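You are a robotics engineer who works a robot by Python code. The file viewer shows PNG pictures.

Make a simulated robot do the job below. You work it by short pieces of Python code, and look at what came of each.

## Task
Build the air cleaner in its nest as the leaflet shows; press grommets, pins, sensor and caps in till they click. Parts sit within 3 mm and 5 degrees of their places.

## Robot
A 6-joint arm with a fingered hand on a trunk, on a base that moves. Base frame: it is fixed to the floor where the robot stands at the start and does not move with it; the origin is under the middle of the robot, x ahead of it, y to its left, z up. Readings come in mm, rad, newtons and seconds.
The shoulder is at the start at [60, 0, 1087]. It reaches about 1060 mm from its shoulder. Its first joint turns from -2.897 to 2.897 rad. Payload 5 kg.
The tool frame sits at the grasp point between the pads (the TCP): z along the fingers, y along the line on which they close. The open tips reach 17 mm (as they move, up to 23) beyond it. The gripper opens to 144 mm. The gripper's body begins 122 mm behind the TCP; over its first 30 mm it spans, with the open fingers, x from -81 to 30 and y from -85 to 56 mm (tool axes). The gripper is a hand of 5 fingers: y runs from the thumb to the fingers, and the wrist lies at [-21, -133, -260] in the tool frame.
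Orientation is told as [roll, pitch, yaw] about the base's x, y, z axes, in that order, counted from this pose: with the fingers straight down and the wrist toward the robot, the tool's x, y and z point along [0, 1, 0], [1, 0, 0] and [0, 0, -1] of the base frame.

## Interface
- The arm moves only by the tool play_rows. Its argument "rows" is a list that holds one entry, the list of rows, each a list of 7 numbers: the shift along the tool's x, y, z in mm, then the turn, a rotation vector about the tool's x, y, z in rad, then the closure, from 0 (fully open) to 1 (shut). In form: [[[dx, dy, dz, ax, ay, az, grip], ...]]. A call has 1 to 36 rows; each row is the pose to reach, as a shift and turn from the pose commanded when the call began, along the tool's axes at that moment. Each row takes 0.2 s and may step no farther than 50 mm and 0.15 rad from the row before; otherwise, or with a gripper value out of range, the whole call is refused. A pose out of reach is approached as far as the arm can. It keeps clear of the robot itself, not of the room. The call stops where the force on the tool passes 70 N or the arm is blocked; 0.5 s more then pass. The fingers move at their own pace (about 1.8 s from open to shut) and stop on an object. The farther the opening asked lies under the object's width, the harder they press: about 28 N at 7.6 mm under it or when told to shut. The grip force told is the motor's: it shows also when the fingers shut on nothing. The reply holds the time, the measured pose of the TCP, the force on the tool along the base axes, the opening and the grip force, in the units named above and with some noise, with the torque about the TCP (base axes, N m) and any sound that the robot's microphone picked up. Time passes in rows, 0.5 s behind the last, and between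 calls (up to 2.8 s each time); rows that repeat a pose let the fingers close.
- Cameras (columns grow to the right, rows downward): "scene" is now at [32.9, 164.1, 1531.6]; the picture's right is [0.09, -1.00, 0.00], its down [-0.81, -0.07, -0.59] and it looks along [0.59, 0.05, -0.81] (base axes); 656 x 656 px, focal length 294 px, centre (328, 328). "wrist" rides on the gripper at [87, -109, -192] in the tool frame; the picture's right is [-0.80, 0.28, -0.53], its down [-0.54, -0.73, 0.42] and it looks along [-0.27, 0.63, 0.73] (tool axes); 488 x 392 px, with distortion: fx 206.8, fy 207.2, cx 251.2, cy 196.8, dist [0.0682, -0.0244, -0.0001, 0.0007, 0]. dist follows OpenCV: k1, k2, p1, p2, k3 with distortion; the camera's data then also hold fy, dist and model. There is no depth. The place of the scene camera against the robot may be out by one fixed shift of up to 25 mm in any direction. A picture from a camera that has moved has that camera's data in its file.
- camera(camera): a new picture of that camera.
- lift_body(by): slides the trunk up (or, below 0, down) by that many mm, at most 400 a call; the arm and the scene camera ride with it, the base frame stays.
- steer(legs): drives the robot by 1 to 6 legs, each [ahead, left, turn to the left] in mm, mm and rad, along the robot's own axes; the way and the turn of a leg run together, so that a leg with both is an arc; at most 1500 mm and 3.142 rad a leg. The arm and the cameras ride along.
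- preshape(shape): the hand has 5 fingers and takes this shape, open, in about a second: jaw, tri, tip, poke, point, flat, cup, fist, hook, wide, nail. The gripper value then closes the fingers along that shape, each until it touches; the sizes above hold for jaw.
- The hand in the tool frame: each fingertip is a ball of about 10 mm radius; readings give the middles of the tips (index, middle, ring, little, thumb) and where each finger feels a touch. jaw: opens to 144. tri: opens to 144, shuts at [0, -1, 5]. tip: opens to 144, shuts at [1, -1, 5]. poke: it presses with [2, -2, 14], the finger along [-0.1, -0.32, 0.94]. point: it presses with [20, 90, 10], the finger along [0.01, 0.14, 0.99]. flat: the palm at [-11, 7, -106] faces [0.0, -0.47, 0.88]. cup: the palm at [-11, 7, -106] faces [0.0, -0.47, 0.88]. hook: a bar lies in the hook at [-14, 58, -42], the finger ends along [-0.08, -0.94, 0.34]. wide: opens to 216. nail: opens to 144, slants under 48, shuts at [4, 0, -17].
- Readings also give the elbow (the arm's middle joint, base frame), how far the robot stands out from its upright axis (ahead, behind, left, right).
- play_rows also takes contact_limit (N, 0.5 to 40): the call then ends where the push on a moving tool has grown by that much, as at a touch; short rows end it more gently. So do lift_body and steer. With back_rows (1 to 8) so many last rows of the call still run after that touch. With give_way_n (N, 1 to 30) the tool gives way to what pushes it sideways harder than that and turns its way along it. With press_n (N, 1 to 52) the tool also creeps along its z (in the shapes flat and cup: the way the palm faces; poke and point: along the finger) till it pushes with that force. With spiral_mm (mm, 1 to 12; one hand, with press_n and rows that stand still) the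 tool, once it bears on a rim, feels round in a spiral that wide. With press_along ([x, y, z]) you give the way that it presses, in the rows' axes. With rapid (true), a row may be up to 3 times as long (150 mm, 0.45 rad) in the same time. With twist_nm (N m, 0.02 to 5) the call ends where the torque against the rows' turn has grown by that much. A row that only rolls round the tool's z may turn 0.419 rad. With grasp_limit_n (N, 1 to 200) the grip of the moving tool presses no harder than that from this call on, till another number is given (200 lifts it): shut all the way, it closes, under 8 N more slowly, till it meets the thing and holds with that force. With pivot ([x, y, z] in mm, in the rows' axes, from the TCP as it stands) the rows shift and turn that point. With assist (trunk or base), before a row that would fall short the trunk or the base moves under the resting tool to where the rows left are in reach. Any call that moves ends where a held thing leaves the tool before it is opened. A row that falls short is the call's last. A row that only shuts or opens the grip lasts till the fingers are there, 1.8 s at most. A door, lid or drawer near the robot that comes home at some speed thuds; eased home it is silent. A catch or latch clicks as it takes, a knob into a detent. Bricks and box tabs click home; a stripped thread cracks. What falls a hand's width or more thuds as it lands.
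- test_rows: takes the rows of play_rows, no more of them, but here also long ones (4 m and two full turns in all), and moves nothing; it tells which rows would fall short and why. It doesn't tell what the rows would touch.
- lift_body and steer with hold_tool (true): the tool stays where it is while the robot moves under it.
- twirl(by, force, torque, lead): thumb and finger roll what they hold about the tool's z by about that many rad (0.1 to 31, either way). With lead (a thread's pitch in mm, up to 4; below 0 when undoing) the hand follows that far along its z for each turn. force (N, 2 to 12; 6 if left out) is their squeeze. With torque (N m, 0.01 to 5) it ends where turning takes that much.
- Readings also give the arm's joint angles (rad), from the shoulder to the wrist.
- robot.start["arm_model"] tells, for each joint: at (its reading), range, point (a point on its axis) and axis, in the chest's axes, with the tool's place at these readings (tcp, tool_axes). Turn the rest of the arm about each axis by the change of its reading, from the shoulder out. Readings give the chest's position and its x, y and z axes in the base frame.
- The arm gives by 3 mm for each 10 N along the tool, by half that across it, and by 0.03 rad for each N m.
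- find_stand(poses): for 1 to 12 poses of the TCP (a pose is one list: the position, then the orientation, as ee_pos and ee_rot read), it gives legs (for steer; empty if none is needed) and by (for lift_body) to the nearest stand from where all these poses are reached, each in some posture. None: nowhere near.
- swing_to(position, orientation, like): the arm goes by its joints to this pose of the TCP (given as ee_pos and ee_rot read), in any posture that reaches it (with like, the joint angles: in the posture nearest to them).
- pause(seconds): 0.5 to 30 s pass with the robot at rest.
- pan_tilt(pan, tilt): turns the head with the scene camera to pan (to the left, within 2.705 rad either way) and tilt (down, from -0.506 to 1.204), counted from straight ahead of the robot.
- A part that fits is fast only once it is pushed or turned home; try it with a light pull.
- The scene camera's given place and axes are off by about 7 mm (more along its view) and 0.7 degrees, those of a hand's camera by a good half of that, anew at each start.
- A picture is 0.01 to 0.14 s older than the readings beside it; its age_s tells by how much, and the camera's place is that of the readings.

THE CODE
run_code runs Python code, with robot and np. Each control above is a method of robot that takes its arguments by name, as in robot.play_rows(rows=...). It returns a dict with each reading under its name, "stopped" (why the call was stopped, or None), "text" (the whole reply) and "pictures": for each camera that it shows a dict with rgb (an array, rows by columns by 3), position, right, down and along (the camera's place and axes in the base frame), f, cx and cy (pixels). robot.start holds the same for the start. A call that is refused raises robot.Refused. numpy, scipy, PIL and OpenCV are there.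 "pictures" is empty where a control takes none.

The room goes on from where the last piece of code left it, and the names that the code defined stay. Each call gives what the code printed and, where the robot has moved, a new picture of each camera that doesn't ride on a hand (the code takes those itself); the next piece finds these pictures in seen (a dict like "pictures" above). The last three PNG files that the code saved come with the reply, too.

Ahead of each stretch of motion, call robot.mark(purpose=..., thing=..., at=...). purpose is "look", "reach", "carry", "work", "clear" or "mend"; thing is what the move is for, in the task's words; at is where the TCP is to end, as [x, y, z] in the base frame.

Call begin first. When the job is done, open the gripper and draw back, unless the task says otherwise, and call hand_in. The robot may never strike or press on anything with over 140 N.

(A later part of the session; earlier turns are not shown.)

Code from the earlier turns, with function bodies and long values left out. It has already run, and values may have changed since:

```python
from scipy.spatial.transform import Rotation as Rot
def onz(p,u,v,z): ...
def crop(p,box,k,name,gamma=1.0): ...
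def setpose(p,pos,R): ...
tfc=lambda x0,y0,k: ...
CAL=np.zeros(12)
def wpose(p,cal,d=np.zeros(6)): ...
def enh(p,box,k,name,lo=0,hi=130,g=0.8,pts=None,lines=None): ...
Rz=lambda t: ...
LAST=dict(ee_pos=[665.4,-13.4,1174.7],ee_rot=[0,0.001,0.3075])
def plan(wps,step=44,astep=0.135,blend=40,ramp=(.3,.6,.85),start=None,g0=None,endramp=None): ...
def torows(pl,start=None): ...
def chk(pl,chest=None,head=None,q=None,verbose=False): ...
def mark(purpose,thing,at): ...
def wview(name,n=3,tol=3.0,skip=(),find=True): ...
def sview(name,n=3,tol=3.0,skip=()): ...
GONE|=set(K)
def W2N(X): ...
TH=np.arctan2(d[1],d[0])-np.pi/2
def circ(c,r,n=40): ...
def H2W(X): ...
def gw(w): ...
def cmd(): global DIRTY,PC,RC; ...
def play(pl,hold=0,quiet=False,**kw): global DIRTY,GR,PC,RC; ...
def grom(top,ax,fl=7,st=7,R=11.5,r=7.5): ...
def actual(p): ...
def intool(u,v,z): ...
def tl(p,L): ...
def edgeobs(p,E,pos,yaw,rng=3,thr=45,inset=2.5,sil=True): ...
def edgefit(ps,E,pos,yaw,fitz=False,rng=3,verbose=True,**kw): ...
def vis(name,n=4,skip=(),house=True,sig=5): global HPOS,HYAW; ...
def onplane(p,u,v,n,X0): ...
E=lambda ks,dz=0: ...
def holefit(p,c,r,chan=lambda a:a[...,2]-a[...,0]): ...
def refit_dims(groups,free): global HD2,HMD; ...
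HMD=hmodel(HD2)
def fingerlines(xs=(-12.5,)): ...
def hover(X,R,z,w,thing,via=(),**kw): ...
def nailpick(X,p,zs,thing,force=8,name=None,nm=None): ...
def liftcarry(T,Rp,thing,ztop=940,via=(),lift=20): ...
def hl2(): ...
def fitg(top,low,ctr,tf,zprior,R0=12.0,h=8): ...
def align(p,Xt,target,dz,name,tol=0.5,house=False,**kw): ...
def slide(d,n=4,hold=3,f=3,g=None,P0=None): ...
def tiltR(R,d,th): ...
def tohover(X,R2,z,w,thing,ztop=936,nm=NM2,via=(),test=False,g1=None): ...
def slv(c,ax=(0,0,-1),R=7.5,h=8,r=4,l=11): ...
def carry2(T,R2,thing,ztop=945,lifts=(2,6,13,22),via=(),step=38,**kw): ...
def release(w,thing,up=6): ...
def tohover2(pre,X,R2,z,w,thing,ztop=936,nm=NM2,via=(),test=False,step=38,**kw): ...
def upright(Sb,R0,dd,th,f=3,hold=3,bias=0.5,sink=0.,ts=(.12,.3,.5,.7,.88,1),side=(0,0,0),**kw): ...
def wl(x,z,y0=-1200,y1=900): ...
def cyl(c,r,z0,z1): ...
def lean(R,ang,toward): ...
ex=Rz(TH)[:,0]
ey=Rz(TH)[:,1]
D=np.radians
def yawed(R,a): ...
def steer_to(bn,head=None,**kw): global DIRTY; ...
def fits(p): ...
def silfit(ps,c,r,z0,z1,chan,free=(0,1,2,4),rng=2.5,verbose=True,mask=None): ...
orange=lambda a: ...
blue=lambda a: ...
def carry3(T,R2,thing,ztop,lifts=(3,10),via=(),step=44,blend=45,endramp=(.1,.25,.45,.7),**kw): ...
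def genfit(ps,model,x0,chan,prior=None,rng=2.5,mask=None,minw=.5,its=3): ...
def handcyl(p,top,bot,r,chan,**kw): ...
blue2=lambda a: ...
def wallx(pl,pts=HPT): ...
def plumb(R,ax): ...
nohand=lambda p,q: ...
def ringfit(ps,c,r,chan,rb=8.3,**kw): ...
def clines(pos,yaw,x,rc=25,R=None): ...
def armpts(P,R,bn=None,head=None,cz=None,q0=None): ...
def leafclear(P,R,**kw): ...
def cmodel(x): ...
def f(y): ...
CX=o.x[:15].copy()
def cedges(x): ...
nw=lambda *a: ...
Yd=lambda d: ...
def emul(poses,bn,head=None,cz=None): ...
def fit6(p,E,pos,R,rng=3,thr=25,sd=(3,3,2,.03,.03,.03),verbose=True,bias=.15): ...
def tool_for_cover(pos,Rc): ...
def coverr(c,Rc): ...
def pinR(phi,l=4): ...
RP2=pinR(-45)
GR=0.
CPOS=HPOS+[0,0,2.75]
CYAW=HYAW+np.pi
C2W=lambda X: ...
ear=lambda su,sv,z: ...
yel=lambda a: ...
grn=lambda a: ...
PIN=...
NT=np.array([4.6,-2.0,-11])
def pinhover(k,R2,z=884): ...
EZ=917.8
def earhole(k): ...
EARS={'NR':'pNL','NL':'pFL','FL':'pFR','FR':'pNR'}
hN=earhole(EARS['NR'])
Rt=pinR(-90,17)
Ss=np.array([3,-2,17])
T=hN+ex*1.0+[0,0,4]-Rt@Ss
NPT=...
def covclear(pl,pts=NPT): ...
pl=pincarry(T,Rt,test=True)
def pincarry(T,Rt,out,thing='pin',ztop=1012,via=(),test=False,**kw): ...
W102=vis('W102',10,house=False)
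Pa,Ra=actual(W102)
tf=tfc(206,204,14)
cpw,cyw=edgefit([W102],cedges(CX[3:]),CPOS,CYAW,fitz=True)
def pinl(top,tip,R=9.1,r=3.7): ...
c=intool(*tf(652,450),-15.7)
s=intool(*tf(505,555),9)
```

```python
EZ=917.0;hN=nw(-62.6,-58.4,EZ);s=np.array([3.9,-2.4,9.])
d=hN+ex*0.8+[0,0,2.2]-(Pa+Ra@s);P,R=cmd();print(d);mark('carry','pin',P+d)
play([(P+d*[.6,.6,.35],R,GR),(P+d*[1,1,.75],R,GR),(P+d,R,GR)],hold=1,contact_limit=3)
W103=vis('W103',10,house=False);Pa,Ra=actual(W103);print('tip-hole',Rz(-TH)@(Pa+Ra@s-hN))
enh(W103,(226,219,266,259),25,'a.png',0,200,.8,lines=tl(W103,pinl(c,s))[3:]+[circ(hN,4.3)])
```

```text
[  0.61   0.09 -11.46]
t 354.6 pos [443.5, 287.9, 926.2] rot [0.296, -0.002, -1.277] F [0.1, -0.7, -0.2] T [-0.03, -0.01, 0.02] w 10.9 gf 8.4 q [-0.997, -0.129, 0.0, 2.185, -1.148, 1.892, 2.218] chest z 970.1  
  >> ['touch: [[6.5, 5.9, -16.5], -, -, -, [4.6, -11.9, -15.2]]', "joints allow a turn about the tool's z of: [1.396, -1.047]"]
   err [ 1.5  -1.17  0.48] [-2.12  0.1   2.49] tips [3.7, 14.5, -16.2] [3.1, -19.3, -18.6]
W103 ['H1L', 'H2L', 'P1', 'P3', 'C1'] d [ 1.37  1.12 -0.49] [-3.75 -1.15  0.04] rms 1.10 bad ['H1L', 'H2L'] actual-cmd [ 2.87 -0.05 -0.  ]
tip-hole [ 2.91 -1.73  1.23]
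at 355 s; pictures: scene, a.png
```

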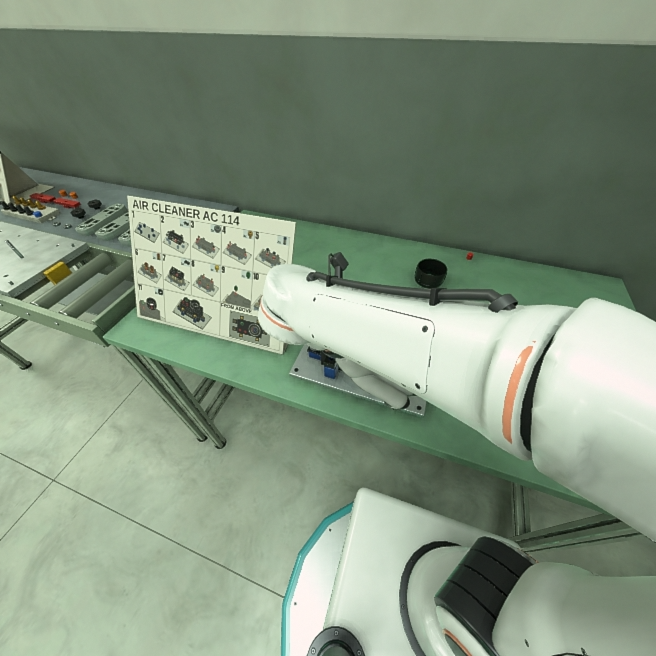

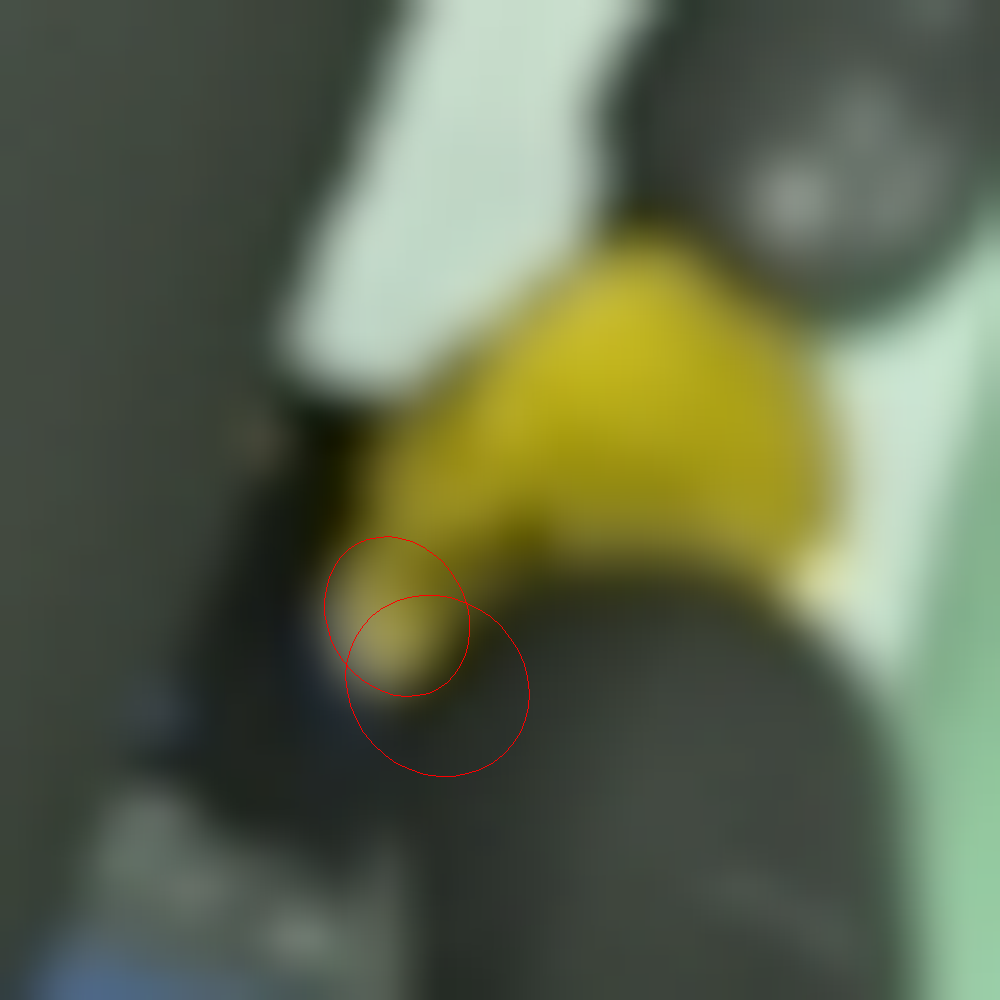

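```python
CPOS=np.array([*nw(-0.1,0.9,0)[:2],914.3]);CYAW=TH-np.pi/2+0.001
def covview(p,refit=True,verbose=True):
    """pose of the cover in the view's own frame; the view is then shifted so that the cover lies at CPOS"""
    p['d']=np.zeros(6);setpose(p,*wpose(p,CAL,p['d']))
    c_,R_=fit6(p,cedges(CX[3:]),CPOS,Rz(CYAW),sd=(3,3,1.2,.004,.004,.006),verbose=verbose,bias=.08)
    Q=Rz(CYAW)@R_.T;p['d']=np.r_[Q@(p['ee']-c_)+CPOS-p['ee'],Rot.from_matrix(Q).as_rotvec()];setpose(p,*wpose(p,CAL,p['d']));return actual(p)
Pa,Ra=covview(W102);print([W2N(onz(W102,*tf(462,620),z)) for z in (916,917)],W2N(C2W([59.97,-63.09,2.72])))
hN=onz(W102,*tf(463,618),917)
Pa,Ra=covview(W103);print('tip-hole',Rz(-TH)@(Pa+Ra@s-hN))
enh(W103,(226,219,266,259),25,'a.png',0,110,.7,lines=tl(W103,pinl(c,s))[3:]+[circ(hN,4.3),ear(1,-1,2.72)])
```

```text
fit6 n 185 [-1.04 -1.37  0.16] [0.61 9.49 0.99] bias 0.20 med 0.16 sd [0.08 0.08 0.28 1.84 1.95 0.88]
[array([-62.1, -58.7, 916. ]), array([-62.02, -58.22, 917.  ])] [[-63.13 -59.13 917.02]]
fit6 n 165 [-0.59 -1.11 -0.85] [-1.18  7.98  2.1 ] bias 0.09 med 0.11 sd [0.14 0.17 0.31 2.49 1.82 1.15]
tip-hole [ 1.43 -1.33  2.16]
at 355 s; pictures: a.png
```

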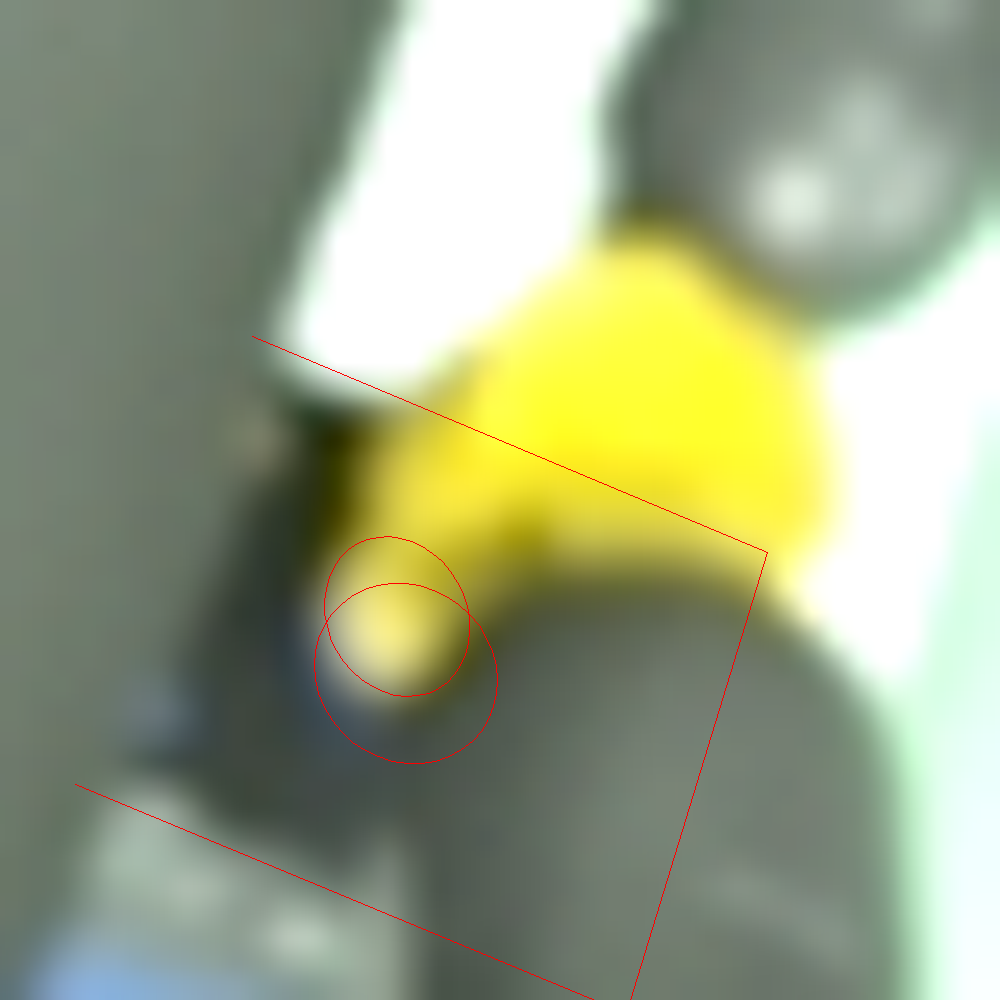

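```python
hN=nw(-62.6,-58.7,EZ)
P,R=cmd();dn=list(R.T@[0,0,-1]);T=P+ey*1.1-ex*0.7-[0,0,0.5];mark('work','pin',T-[0,0,17]-2*ex)
play([(T,R,GR)],quiet=True)
r=play([(T-ex*s_-[0,0,1],R,GR) for s_ in (0,0,.7,1.4,2.0)],hold=2,press_n=2,press_along=dn)
W104=wview('W104',8,find=False);Pa,Ra=covview(W104);print('tip-hole',Rz(-TH)@(Pa+Ra@s-hN))
enh(W104,(226,219,266,259),25,'a.png',0,160,.7,lines=tl(W104,pinl(c,s))[3:]+[circ(hN,4.3),ear(1,-1,2.72)])
```

```text
t 356.7 pos [439.5, 288.7, 920.4] rot [0.299, -0.001, -1.277] F [0.3, -1.6, 3.7] T [0.01, 0.05, 0.01] w 11.7 gf 8.1 q [-1.005, -0.126, 0.0, 2.192, -1.141, 1.881, 2.239] chest z 970.2  
  >> ['mean force: [0.01, -1.02, 1.11]', 'touch: [[5.7, 6.1, -16.1], -, -, -, [5.4, -11.1, -16.8]]', "joints allow a turn about the tool's z of: [1.396, -1.047]"]
   err [ 0.4  -0.65 -3.82] [-0.3  -2.48  2.49] tips [3.7, 14.5, -16.2] [4.2, -19.7, -18.2]
fit6 n 172 [-1.31 -1.12 -4.05] [-3.92 10.02 -4.01] bias 0.99 med 0.17 sd [0.09 0.07 0.32 2.15 1.88 1.21]
tip-hole [-0.52  0.29 -0.74]
at 357 s; pictures: scene, a.png
```

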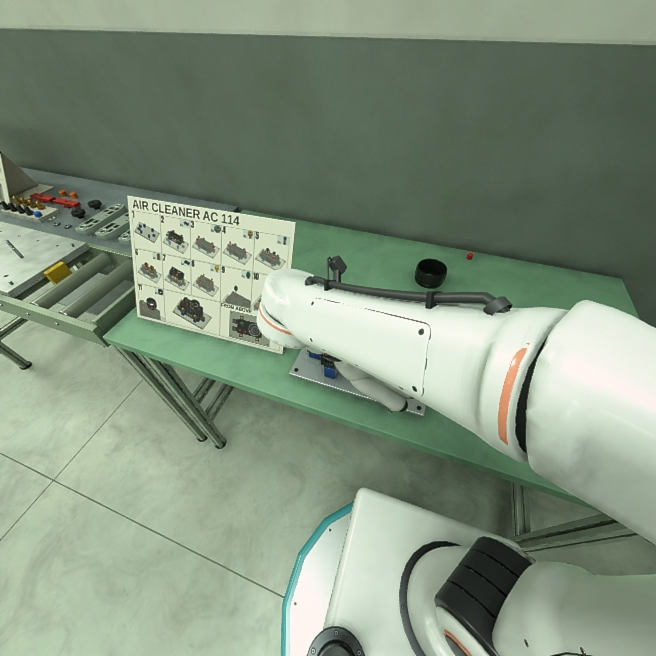

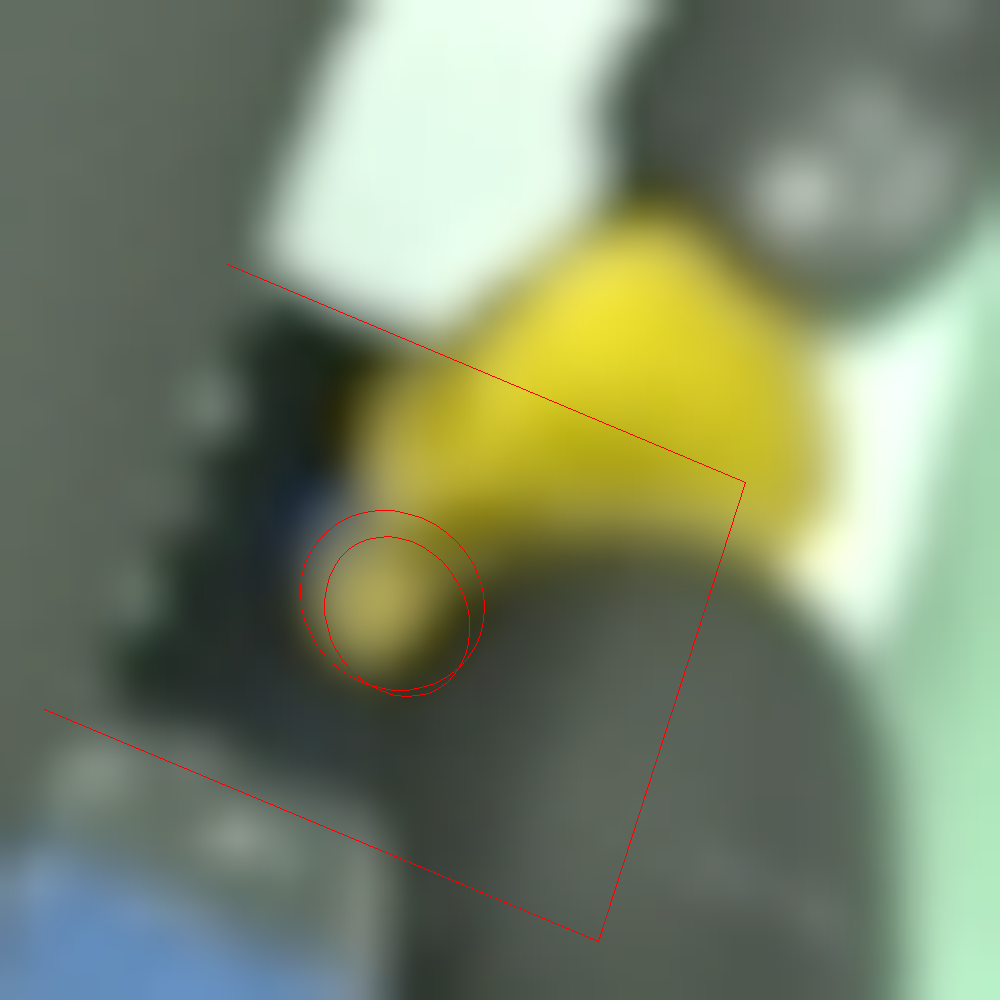

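```python
R6=pinR(-90,6)
r=upright(np.array([4.3,-2,7]),R6,-ex,D(11),f=3.5,hold=4,sink=3,bias=0,side=-.4*ey)
W105=wview('W105',8,find=False);Pa,Ra=covview(W105);print('tip-hole',Rz(-TH)@(Pa+Ra@s-hN))
enh(W105,(216,209,276,269),16,'a.png',0,160,.7,lines=[circ(hN,4.3),ear(1,-1,2.72)])
```

```text
t 358.9 pos [442.7, 289.1, 920.0] rot [0.106, 0.0, -1.277] F [-0.6, 0.4, 1.5] T [0.02, -0.02, 0.02] w 11.9 gf 7.7 q [-0.899, -0.059, 0.0, 2.096, -1.08, 1.944, 1.993] chest z 970.1  
  >> ['mean force: [0.39, 0.25, 2.51]', 'touch: [[5.8, 5.7, -15.5], -, -, -, [4.9, -11.7, -16.0]]', "joints allow a turn about the tool's z of: [1.571, -1.396]"]
   err [ 1.68 -0.25  1.19] [ 0.37 -1.23  2.49] tips [3.7, 14.5, -16.2] [2.8, -19.5, -17.8]
fit6 n 101 [ 0.31 -1.21 -0.01] [ 1.53  3.61 -0.44] bias 0.11 med 0.09 sd [0.09 0.12 0.21 2.67 2.15 0.98]
tip-hole [-0.6   0.52 -5.57]
at 359 s; pictures: scene, a.png
```

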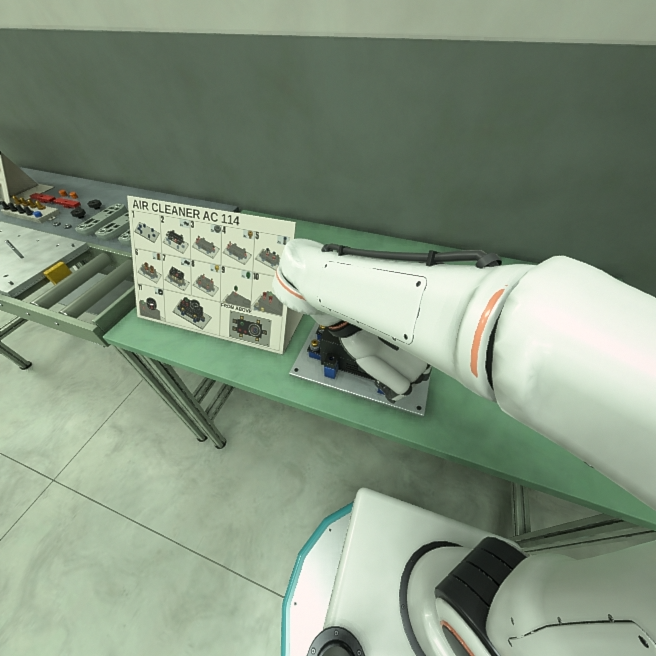

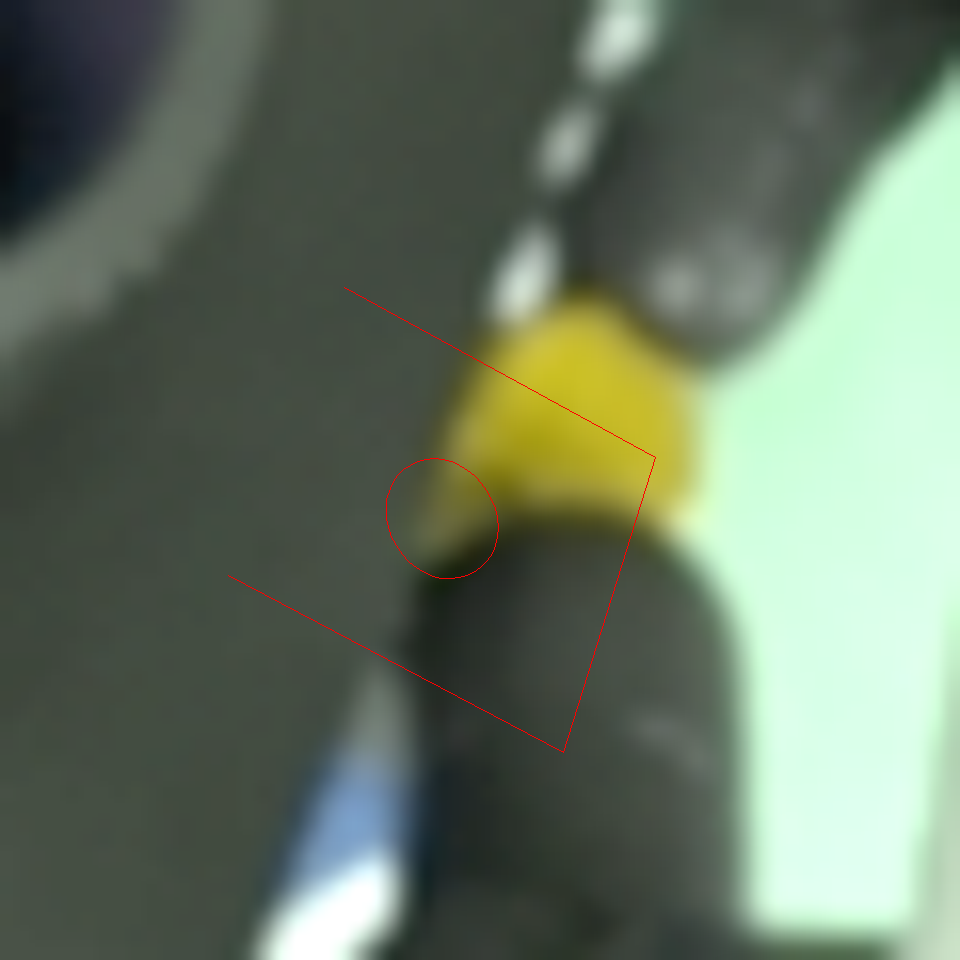

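```python
P,R=cmd();dn=list(R.T@[0,0,-1])
r=play([(P+ex*s_-ey*.2*s_-[0,0,1],R,GR) for s_ in (.5,1,1.5)],hold=4,press_n=8,press_along=dn)
W106=wview('W106',8,find=False);Pa,Ra=covview(W106);print('tip-hole',Rz(-TH)@(Pa+Ra@s-hN))
enh(W106,(216,209,276,269),16,'a.png',0,160,.7,lines=[circ(hN,4.3),ear(1,-1,2.72)])
```

```text
t 360.6 pos [441.8, 288.8, 916.1] rot [0.108, 0.0, -1.277] F [-0.4, 0.2, 6.1] T [0.05, -0.04, -0.01] w 12.6 gf 8.2 q [-0.897, -0.054, 0.0, 2.101, -1.073, 1.929, 2.005] chest z 970.2  
  >> ['mean force: [-0.26, 0.05, 5.93]', 'touch: [[6.1, 6.6, -15.7], -, -, -, [5.2, -10.7, -17.7]]', "joints allow a turn about the tool's z of: [1.571, -1.396]"]
   err [-0.44 -0.69 -0.5 ] [ 1.09 -2.96  2.45] tips [4.6, 14.4, -16.8] [3.4, -19.7, -19.4]
fit6 n 99 [-1.68 -1.78 -0.03] [3.52 3.03 0.9 ] bias 0.10 med 0.06 sd [0.11 0.16 0.19 3.46 1.81 1.23]
tip-hole [ 0.48  0.54 -9.26]
at 361 s; pictures: scene, a.png
```

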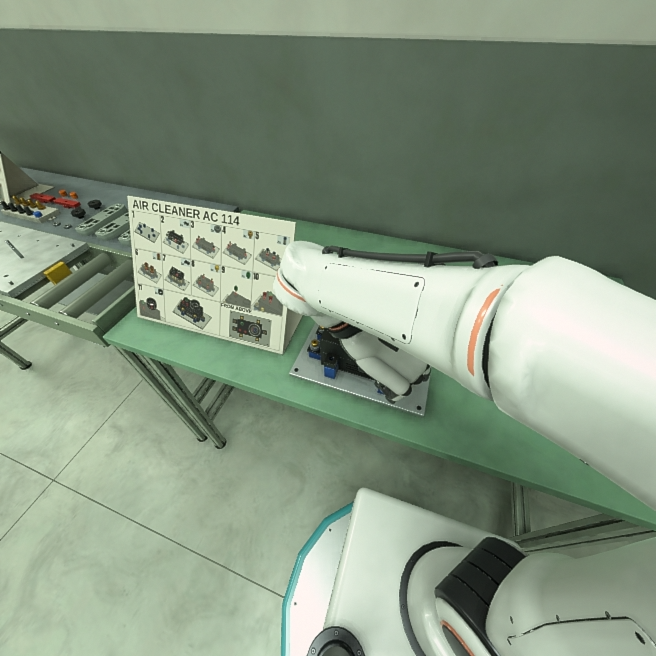

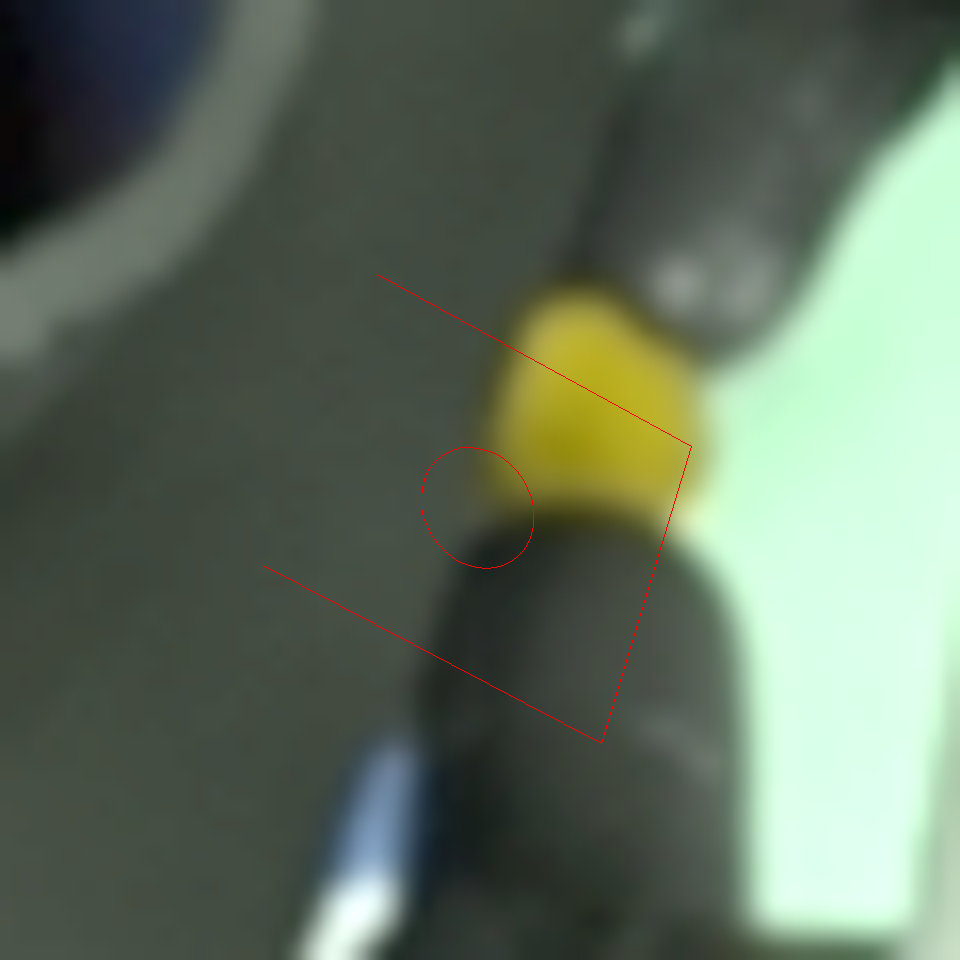

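```python
P,R=cmd();dn=list(R.T@[0,0,-1])
r=play([(P-[0,0,1.5],R,GR)],hold=6,press_n=13,press_along=dn,grasp_limit_n=13)
W107=wview('W107',8,find=False);Pa,Ra=covview(W107);print('tip-hole',Rz(-TH)@(Pa+Ra@s-hN))
enh(W107,(216,209,276,269),16,'a.png',0,160,.7,lines=[circ(hN,4.3),ear(1,-1,2.72)])
```

```text
t 362.1 pos [441.8, 289.9, 912.7] rot [0.112, 0.002, -1.278] F [-0.3, -0.4, 12.0] T [0.04, -0.03, 0.0] w 13.4 gf 12.9 q [-0.897, -0.052, 0.0, 2.107, -1.068, 1.916, 2.016] chest z 970.2  
  >> ['mean force: [-0.37, -0.34, 10.47]', 'touch: [[5.5, 7.3, -17.1], -, -, -, [4.8, -10.7, -18.4]]', "joints allow a turn about the tool's z of: [1.571, -1.222]"]
   err [-0.69  0.51  1.47] [ 4.11 -6.26  1.4 ] tips [5.4, 13.2, -17.3] [1.8, -19.6, -18.4]
fit6 n 96 [-2.03 -0.92 -0.47] [3.95 2.36 0.03] bias 0.09 med 0.09 sd [0.12 0.18 0.18 3.83 1.79 1.39]
tip-hole [  0.96   0.61 -12.14]
at 362 s; pictures: scene, a.png
```

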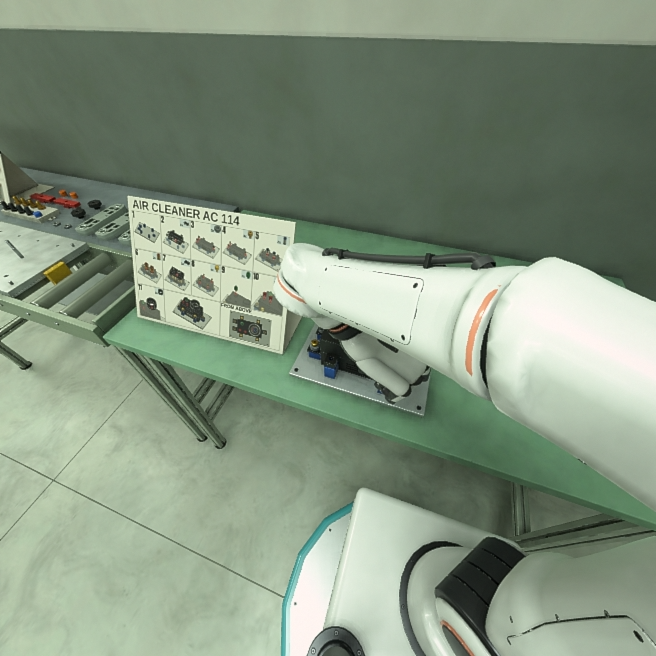

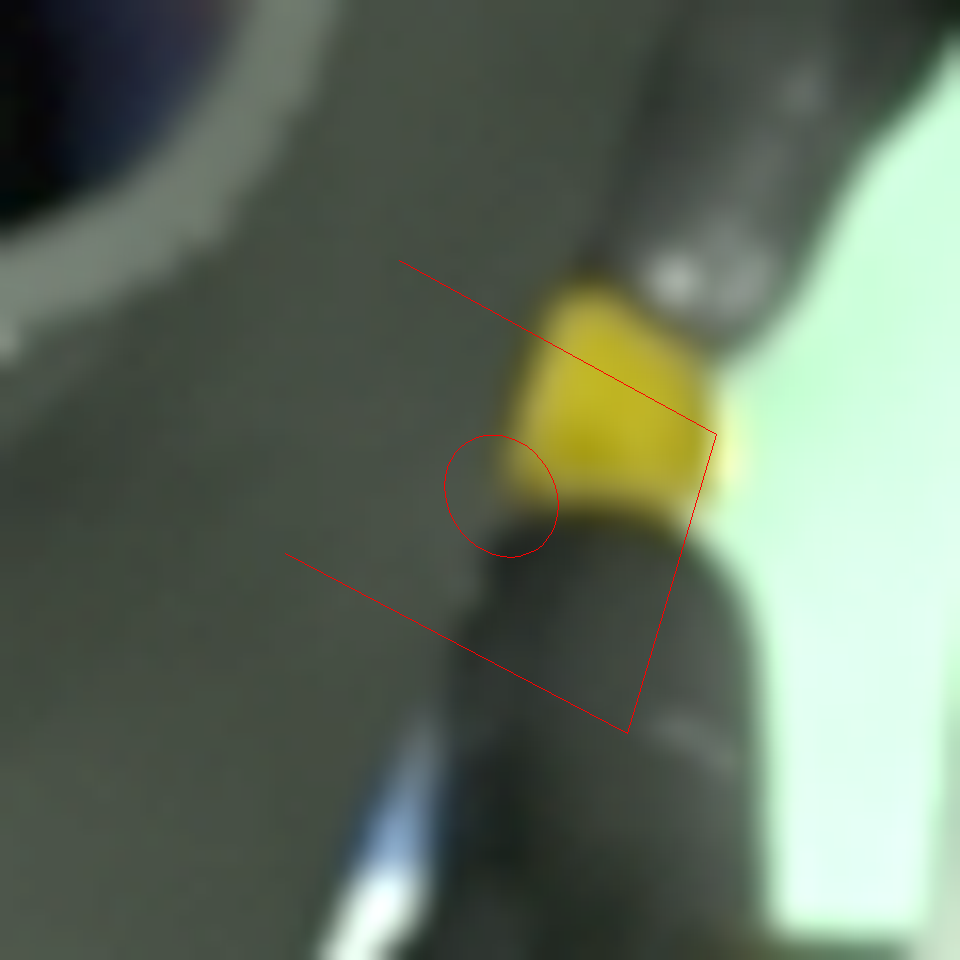

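```python
def toppress(ztop,w,f,thing,dxy=(0,0,0),n=7):
    P,R=cmd();Pm=np.array(LAST['ee_pos']);P=np.r_[P[:2],max(P[2],Pm[2]-.5)];T=np.r_[P[:2],ztop-4.7+2.5]+dxy
    mark('work',thing,T-[0,0,8])
    play([(P,R,gw(w)),(P+[0,0,2],R,gw(w)),((P+T)/2+[0,0,1.5],R,gw(w)),(T,R,gw(w)),(T,R,1.0)],grasp_limit_n=14,quiet=True)
    return play([(T-[0,0,2],R,1.0),(T-[0,0,4],R,1.0)],hold=n,press_n=f,press_along=list(R.T@[0,0,-1]))
toppress(932,27,24,'pin',dxy=-0.8*ex)
W108=wview('W108',8,find=False);Pa,Ra=covview(W108);print(Pa)
enh(W108,(216,209,276,269),16,'a.png',0,160,.7,lines=[circ(hN,4.3),ear(1,-1,2.72)])
```

```text
t 367.1 pos [441.9, 289.4, 918.9] rot [0.112, 0.004, -1.277] F [-1.4, -1.1, 22.9] T [0.02, -0.05, -0.01] w 0.1 gf 14.0 q [-0.897, -0.061, 0.0, 2.098, -1.079, 1.937, 2.0] chest z 970.2  
  >> ['mean force: [-0.71, -1.0, 21.64]', 'touch: [[4.6, 1.2, -12.9], -, -, -, -]', "joints allow a turn about the tool's z of: [1.571, -1.222]", 'heard: snap']
   err [ 0.37  0.48 -6.9 ] [ 6.03 -5.71  2.44] tips [4.7, 5.8, -17.7] [2.5, -10.4, -19.9]
fit6 n 94 [-1.52 -0.54 -1.34] [ 0.24  1.14 -0.39] bias 0.06 med 0.06 sd [0.12 0.21 0.27 3.44 1.78 1.23]
[443.45 289.92 920.2 ]
at 367 s; pictures: scene, a.png
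```

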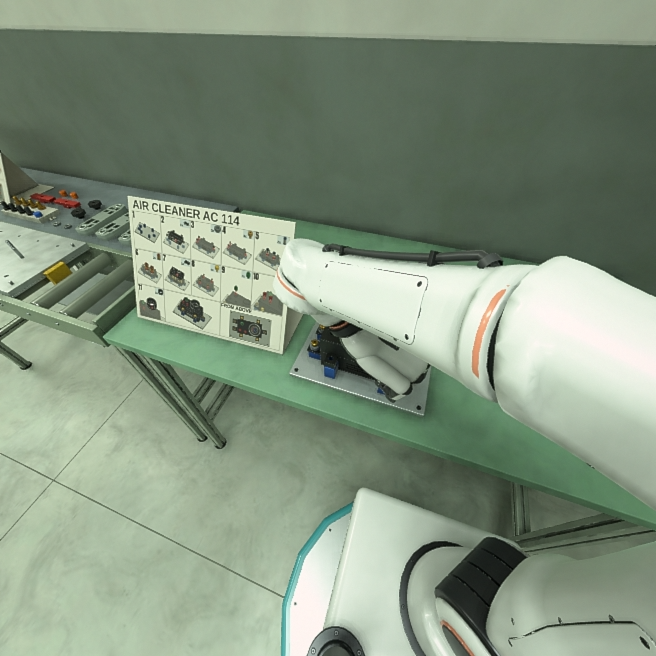

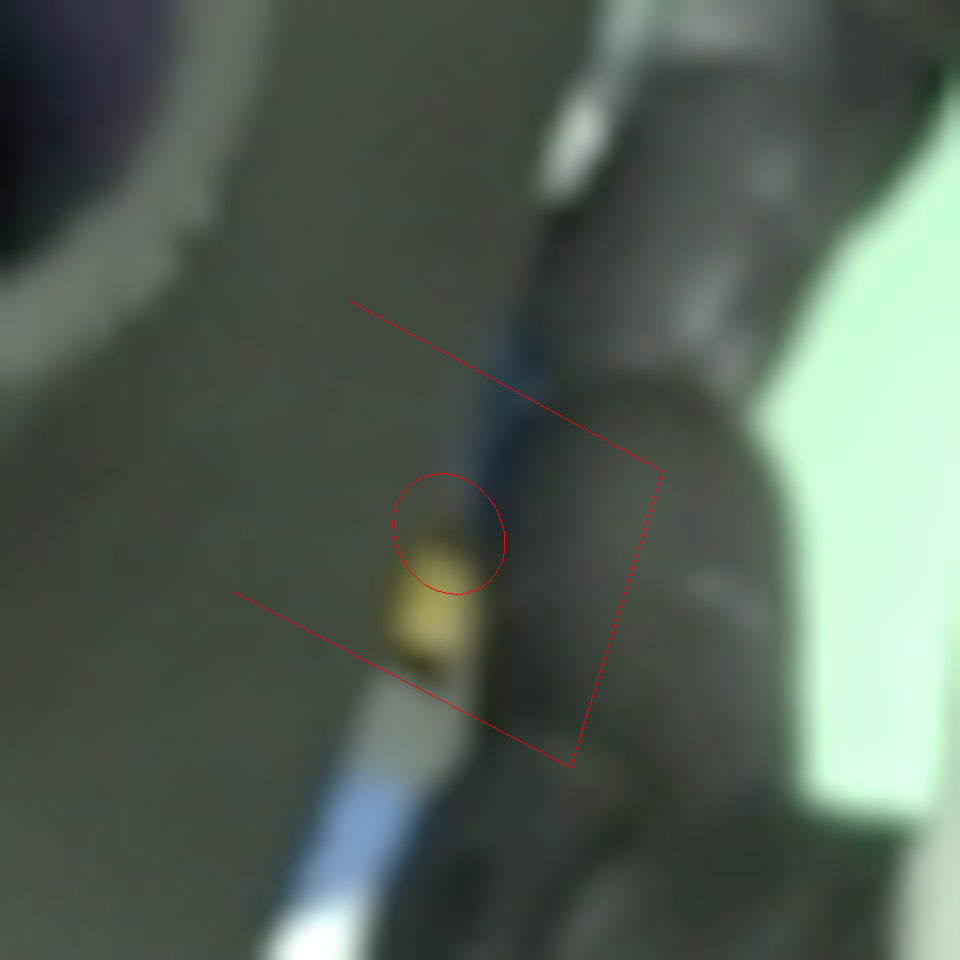

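```python
def topin(k,R2,out,via=(),ztop=1000,w=28,test=False,X=None,z=884,thing='pin'):
    P,R=cmd();P=np.r_[P[:2],max(P[2],LAST['ee_pos'][2]-1)];T=pinhover(k,R2,z) if X is None else np.r_[(np.r_[X[:2],0]-R2@NT)[:2],z]
    pl=[(P+[0,0,3],R,GR)]+plan([(P+[0,0,25]+out*6,R,gw(8)),(np.r_[P[:2],ztop]+out*12,R,gw(w))]+list(via)+[(np.r_[T[:2],max(950,z+50)],R2,gw(w)),(T,None,None)],start=(P+[0,0,3],R),blend=[12,30]+[60]*len(via)+[30],step=44,ramp=(.35,.7),endramp=(.15,.4,.7))
    chk(pl);t=robot.test_rows(rows=[torows(pl,cmd())])['text'].split('\n')[0];cc=[covclear([q],NPT[1:])[0] for q in pl];print(t,'leaf',np.array([leafclear(P_,R_)[2:] for P_,R_,g in pl]).min(0).round(),'cover',cc)
    if test: return pl
    assert 'every' in t and min(cc[3:])>4
    mark('reach',thing,T-[0,0,20]);return play(pl,hold=2)
topin('P3',RP2,-ex,via=[(nw(50,-115,995),pinR(-66,5))])
W109=vis('W109',6,house=False,skip=['P3','H1L']);Pa,Ra=actual(W109);print(Ra.T@(np.r_[PIN['P3'][:2],878.6]-Pa))
enh(W109,(200,190,290,280),10,'a.png',0,255,1,lines=cyl(PIN['P3'],9,870,878.6))
S20=sview('S20',8,skip=['C1','C2'])
enh(S20,(300,300,470,420),7,'b.png',0,200,.75)
```

```text
n 13 maxerr 0.0 q end [-0.42  0.09  0.    2.02 -1.06  1.04  1.44] min|q5| 1.04 max q3 2.09 min q3 1.95 maxstep 0.18
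every row is in reach leaf [555. 249. 136.] cover [4.8, 8.6, 17.2, 37.7, 23.7, 21.9, 21.5, 35.6, 42.8, 52.3, 44.9, 44.5, 44.5]
t 370.3 pos [678.3, 291.4, 882.0] rot [0.067, 0.004, -0.497] F [0.1, 0.5, 0.2] T [-0.01, 0.02, -0.03] w 26.2 gf 0.1 q [-0.419, 0.084, 0.0, 2.028, -1.058, 1.04, 1.435] chest z 969.8  
  >> ['mean force: [0.07, 0.46, -0.3]', "joints allow a turn about the tool's z of: [2.793, -0.698]"]
   err [-0.43  0.48 -2.  ] [-0.57  4.86 -2.9 ] tips [3.6, 24.1, -15.6] [2.7, -25.1, -17.6]
W109 ['H1R', 'H2L', 'P1', 'P4'] d [0.67 1.43 1.02] [ 0.39 -0.33  0.01] rms 0.20 bad [] actual-cmd [ 0.24  1.91 -0.98]
[ 1.72 -1.29  4.55]
S20 ['NFL', 'NFR', 'NNL', 'NNR', 'H1L', 'H1R', 'H2L', 'H2R', 'P1', 'P3', 'P4']
at 370 s; pictures: scene, a.png, b.png
```

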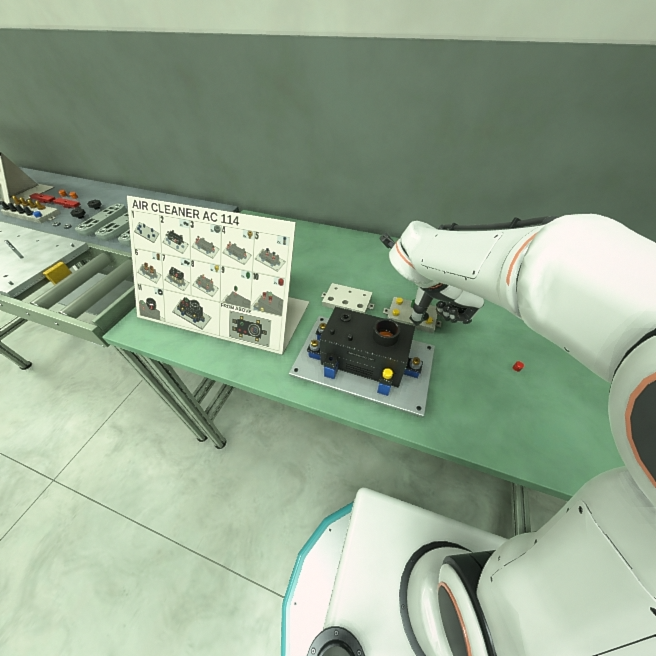

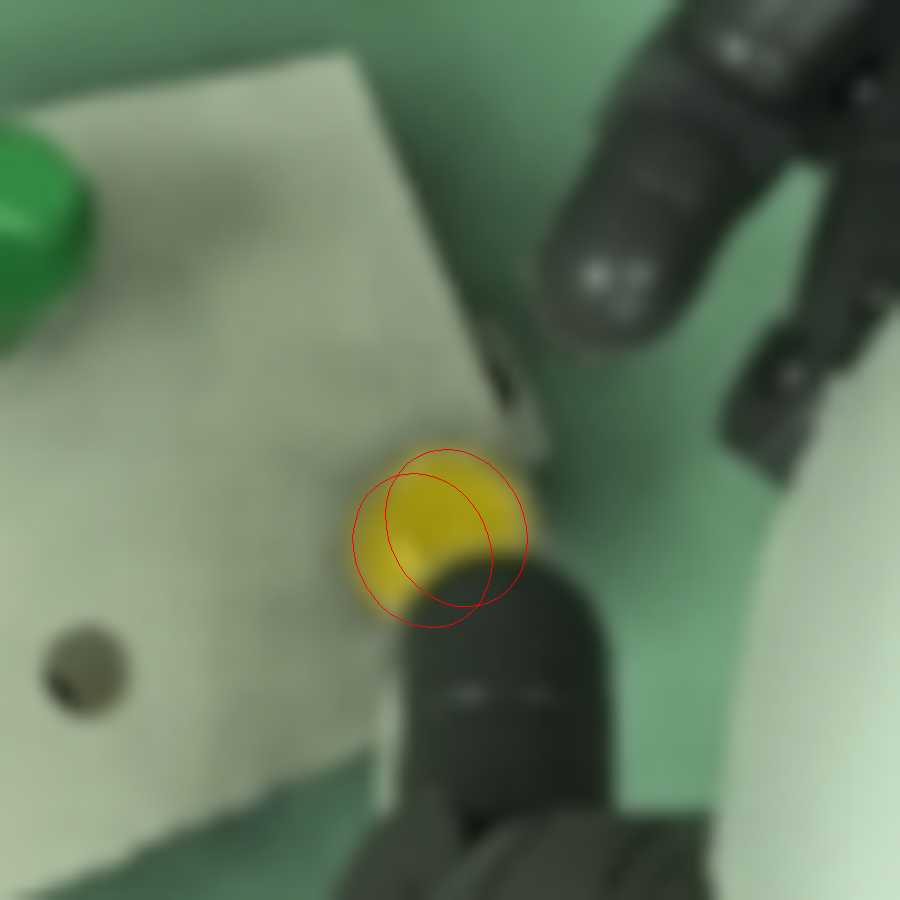

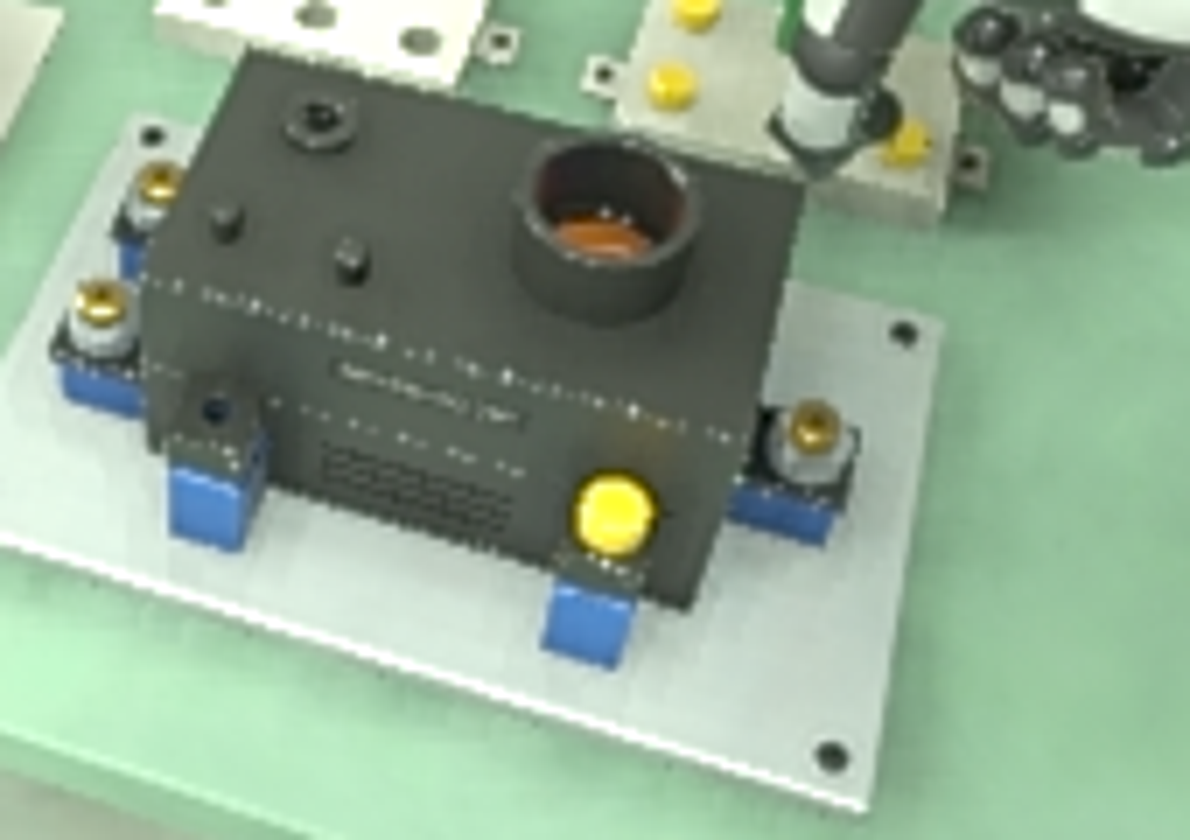

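```python
nailpick(np.r_[PIN['P3'][:2],875],W109,869.8,'pin',force=8,nm=np.array([4.6,-2.6,-11]))
GONE.add('P3');assert 8<LAST['width']<17
hN=C2W([-59.97,-63.09,2.72])[0]+Rz(TH)@[.4,.3,0];hN[2]=EZ;print(W2N(hN))
Rt=pinR(-90,17);s=np.array([3.9,-2.4,9.]);T=hN+ex*0.8+[0,0,8]-Rt@s
pincarry(T,Rt,-ex,ztop=1024,via=[(nw(40,-25,1024),pinR(-72,12))])
W110=wview('W110',10,find=False);Pa,Ra=covview(W110);print('tip-hole',Rz(-TH)@(Pa+Ra@s-hN))
enh(W110,(221,219,266,264),22,'a.png',0,160,.7,lines=tl(W110,pinl(c,s))[3:]+[circ(hN,4.3),ear(-1,-1,2.72)])
```

```text
t 373.0 pos [679.5, 289.1, 862.0] rot [0.069, 0.001, -0.497] F [1.0, -1.8, 2.6] T [0.0, -0.04, 0.0] w 12.8 gf 7.7 q [-0.415, 0.108, 0.0, 2.054, -1.077, 0.993, 1.496] chest z 969.8  
  >> ['mean force: [0.75, -0.81, 3.64]', 'touch: [[6.8, 7.4, -11.0], -, -, -, [5.1, -11.4, -15.8]]', "joints allow a turn about the tool's z of: [2.793, -0.698]"]
   err [ 0.53  0.39 -5.4 ] [-0.24  1.27 -2.91] tips [5.5, 13.3, -16.5] [2.7, -20.9, -17.7]
[-62.85  61.11 917.  ]
n 20 maxerr 0.0 q end [-1.13  0.16  0.    1.85 -1.16  2.04  2.23] min|q5| 1.00 max q3 2.06 min q3 1.75 maxstep 0.16
every row is in reach leaf [553. 258.  97.] cover [43.0, 43.8, 43.8, 43.8, 43.8, 45.3, 57.6, 73.9, 79.6, 59.1, 47.5, 23.4, 21.5, 41.9, 48.5, 27.7, 12.9, 8.6, 5.3, 3.8]
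t 377.4 pos [407.4, 404.3, 931.5] rot [0.295, -0.002, -1.28] F [-0.1, -0.3, -0.6] T [0.0, 0.0, 0.02] w 10.9 gf 7.7 q [-1.129, 0.157, 0.0, 1.85, -1.161, 2.04, 2.225] chest z 970.1  
  >> ['touch: [[5.4, 5.1, -16.3], -, -, -, [4.6, -12.2, -16.9]]', "joints allow a turn about the tool's z of: [1.222, -2.269]"]
   err [-0.39 -0.14 -0.97] [-2.41  1.06 -0.51] tips [5.4, 13.5, -15.7] [2.7, -20.9, -17.7]
fit6 n 156 [-1.18 -1.59 -1.36] [-0.93 10.7   1.43] bias 0.07 med 0.12 sd [0.19 0.31 0.39 2.06 2.37 1.01]
tip-hole [1.94 1.25 7.61]
at 377 s; pictures: scene, a.png
```

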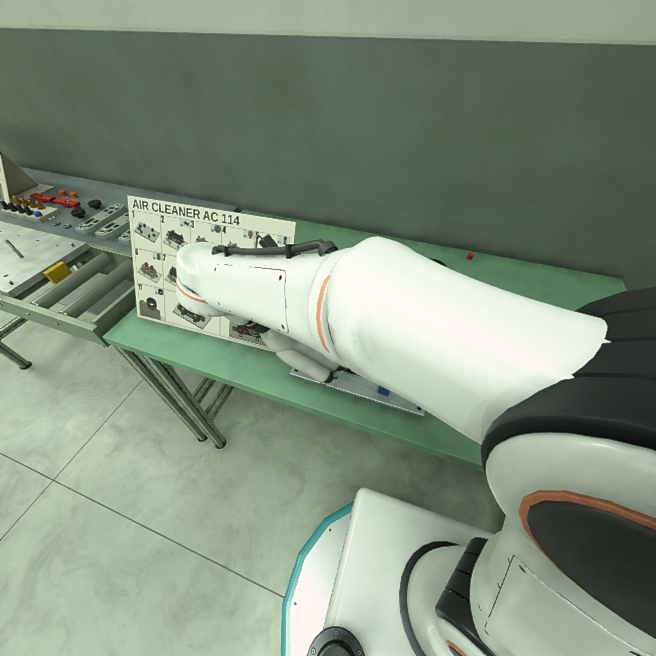

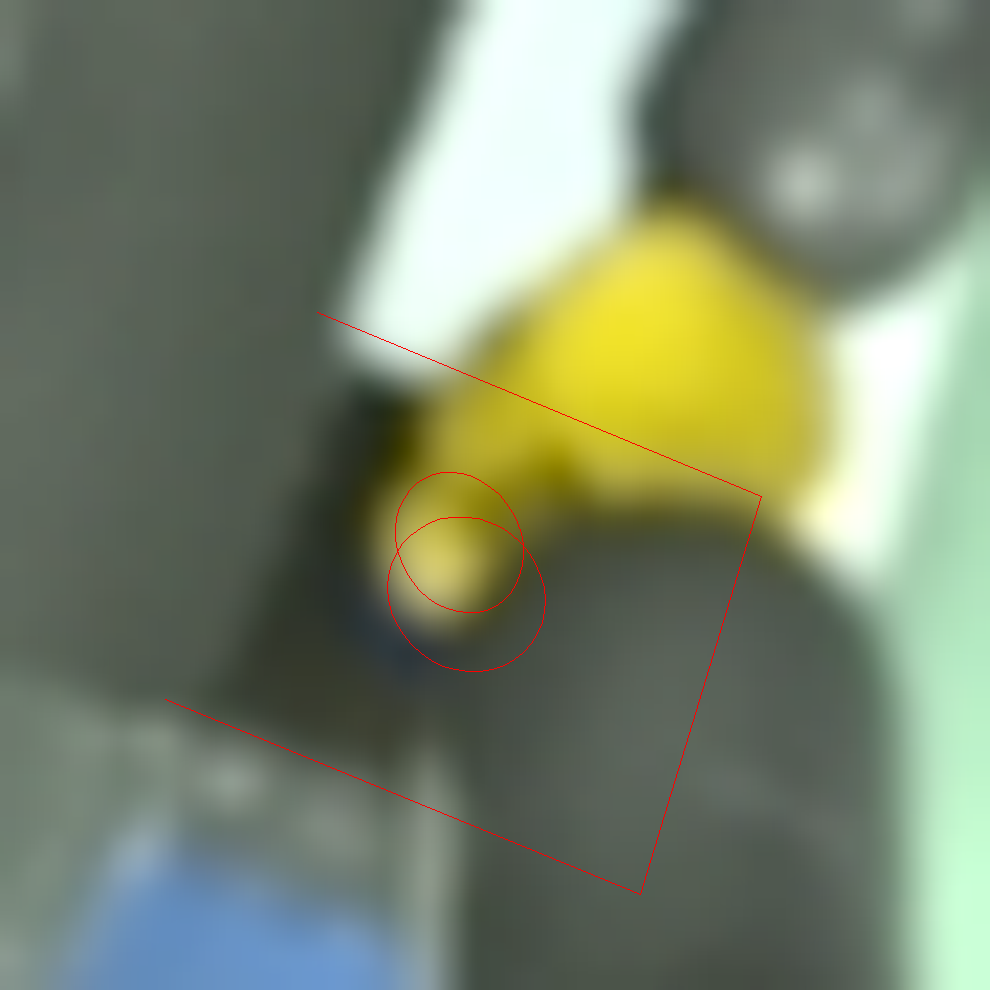

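```python
s=np.array([4.5,-2.9,9.]);d=hN+ex*0.6+ey*.3+[0,0,2.2]-(Pa+Ra@s);P,R=cmd();print(Rz(-TH)@d);mark('carry','pin',P+d)
play([(P+d*[.7,.7,.4],R,GR),(P+d,R,GR)],hold=1,contact_limit=3)
W111=wview('W111',10,find=False);Pa,Ra=covview(W111);off=Rz(-TH)@(Pa+Ra@s-hN);print('tip-hole',off)
enh(W111,(221,219,266,264),22,'a.png',0,160,.7,lines=tl(W111,pinl(c,s))[3:]+[circ(hN,4.3),ear(-1,-1,2.72)])
```

```text
[-1.91 -1.45 -5.59]
t 378.2 pos [404.9, 401.4, 927.1] rot [0.295, -0.002, -1.28] F [-0.1, 0.4, 0.4] T [0.01, -0.03, -0.01] w 10.9 gf 7.6 q [-1.133, 0.157, 0.0, 1.864, -1.15, 2.025, 2.243] chest z 970.1  
  >> ['touch: [[5.9, 4.6, -16.4], -, -, -, [5.0, -12.0, -15.6]]', "joints allow a turn about the tool's z of: [1.222, -2.269]"]
   err [-1.47 -1.1   0.22] [-2.41  1.06 -0.51] tips [5.4, 13.5, -15.7] [2.7, -20.9, -17.7]
fit6 n 160 [-1.23 -2.84 -0.62] [-2.04  7.52  0.5 ] bias 0.09 med 0.12 sd [0.18 0.3  0.36 2.16 2.24 1.12]
tip-hole [-0.29  0.79  2.91]
at 378 s; pictures: scene, a.png
```

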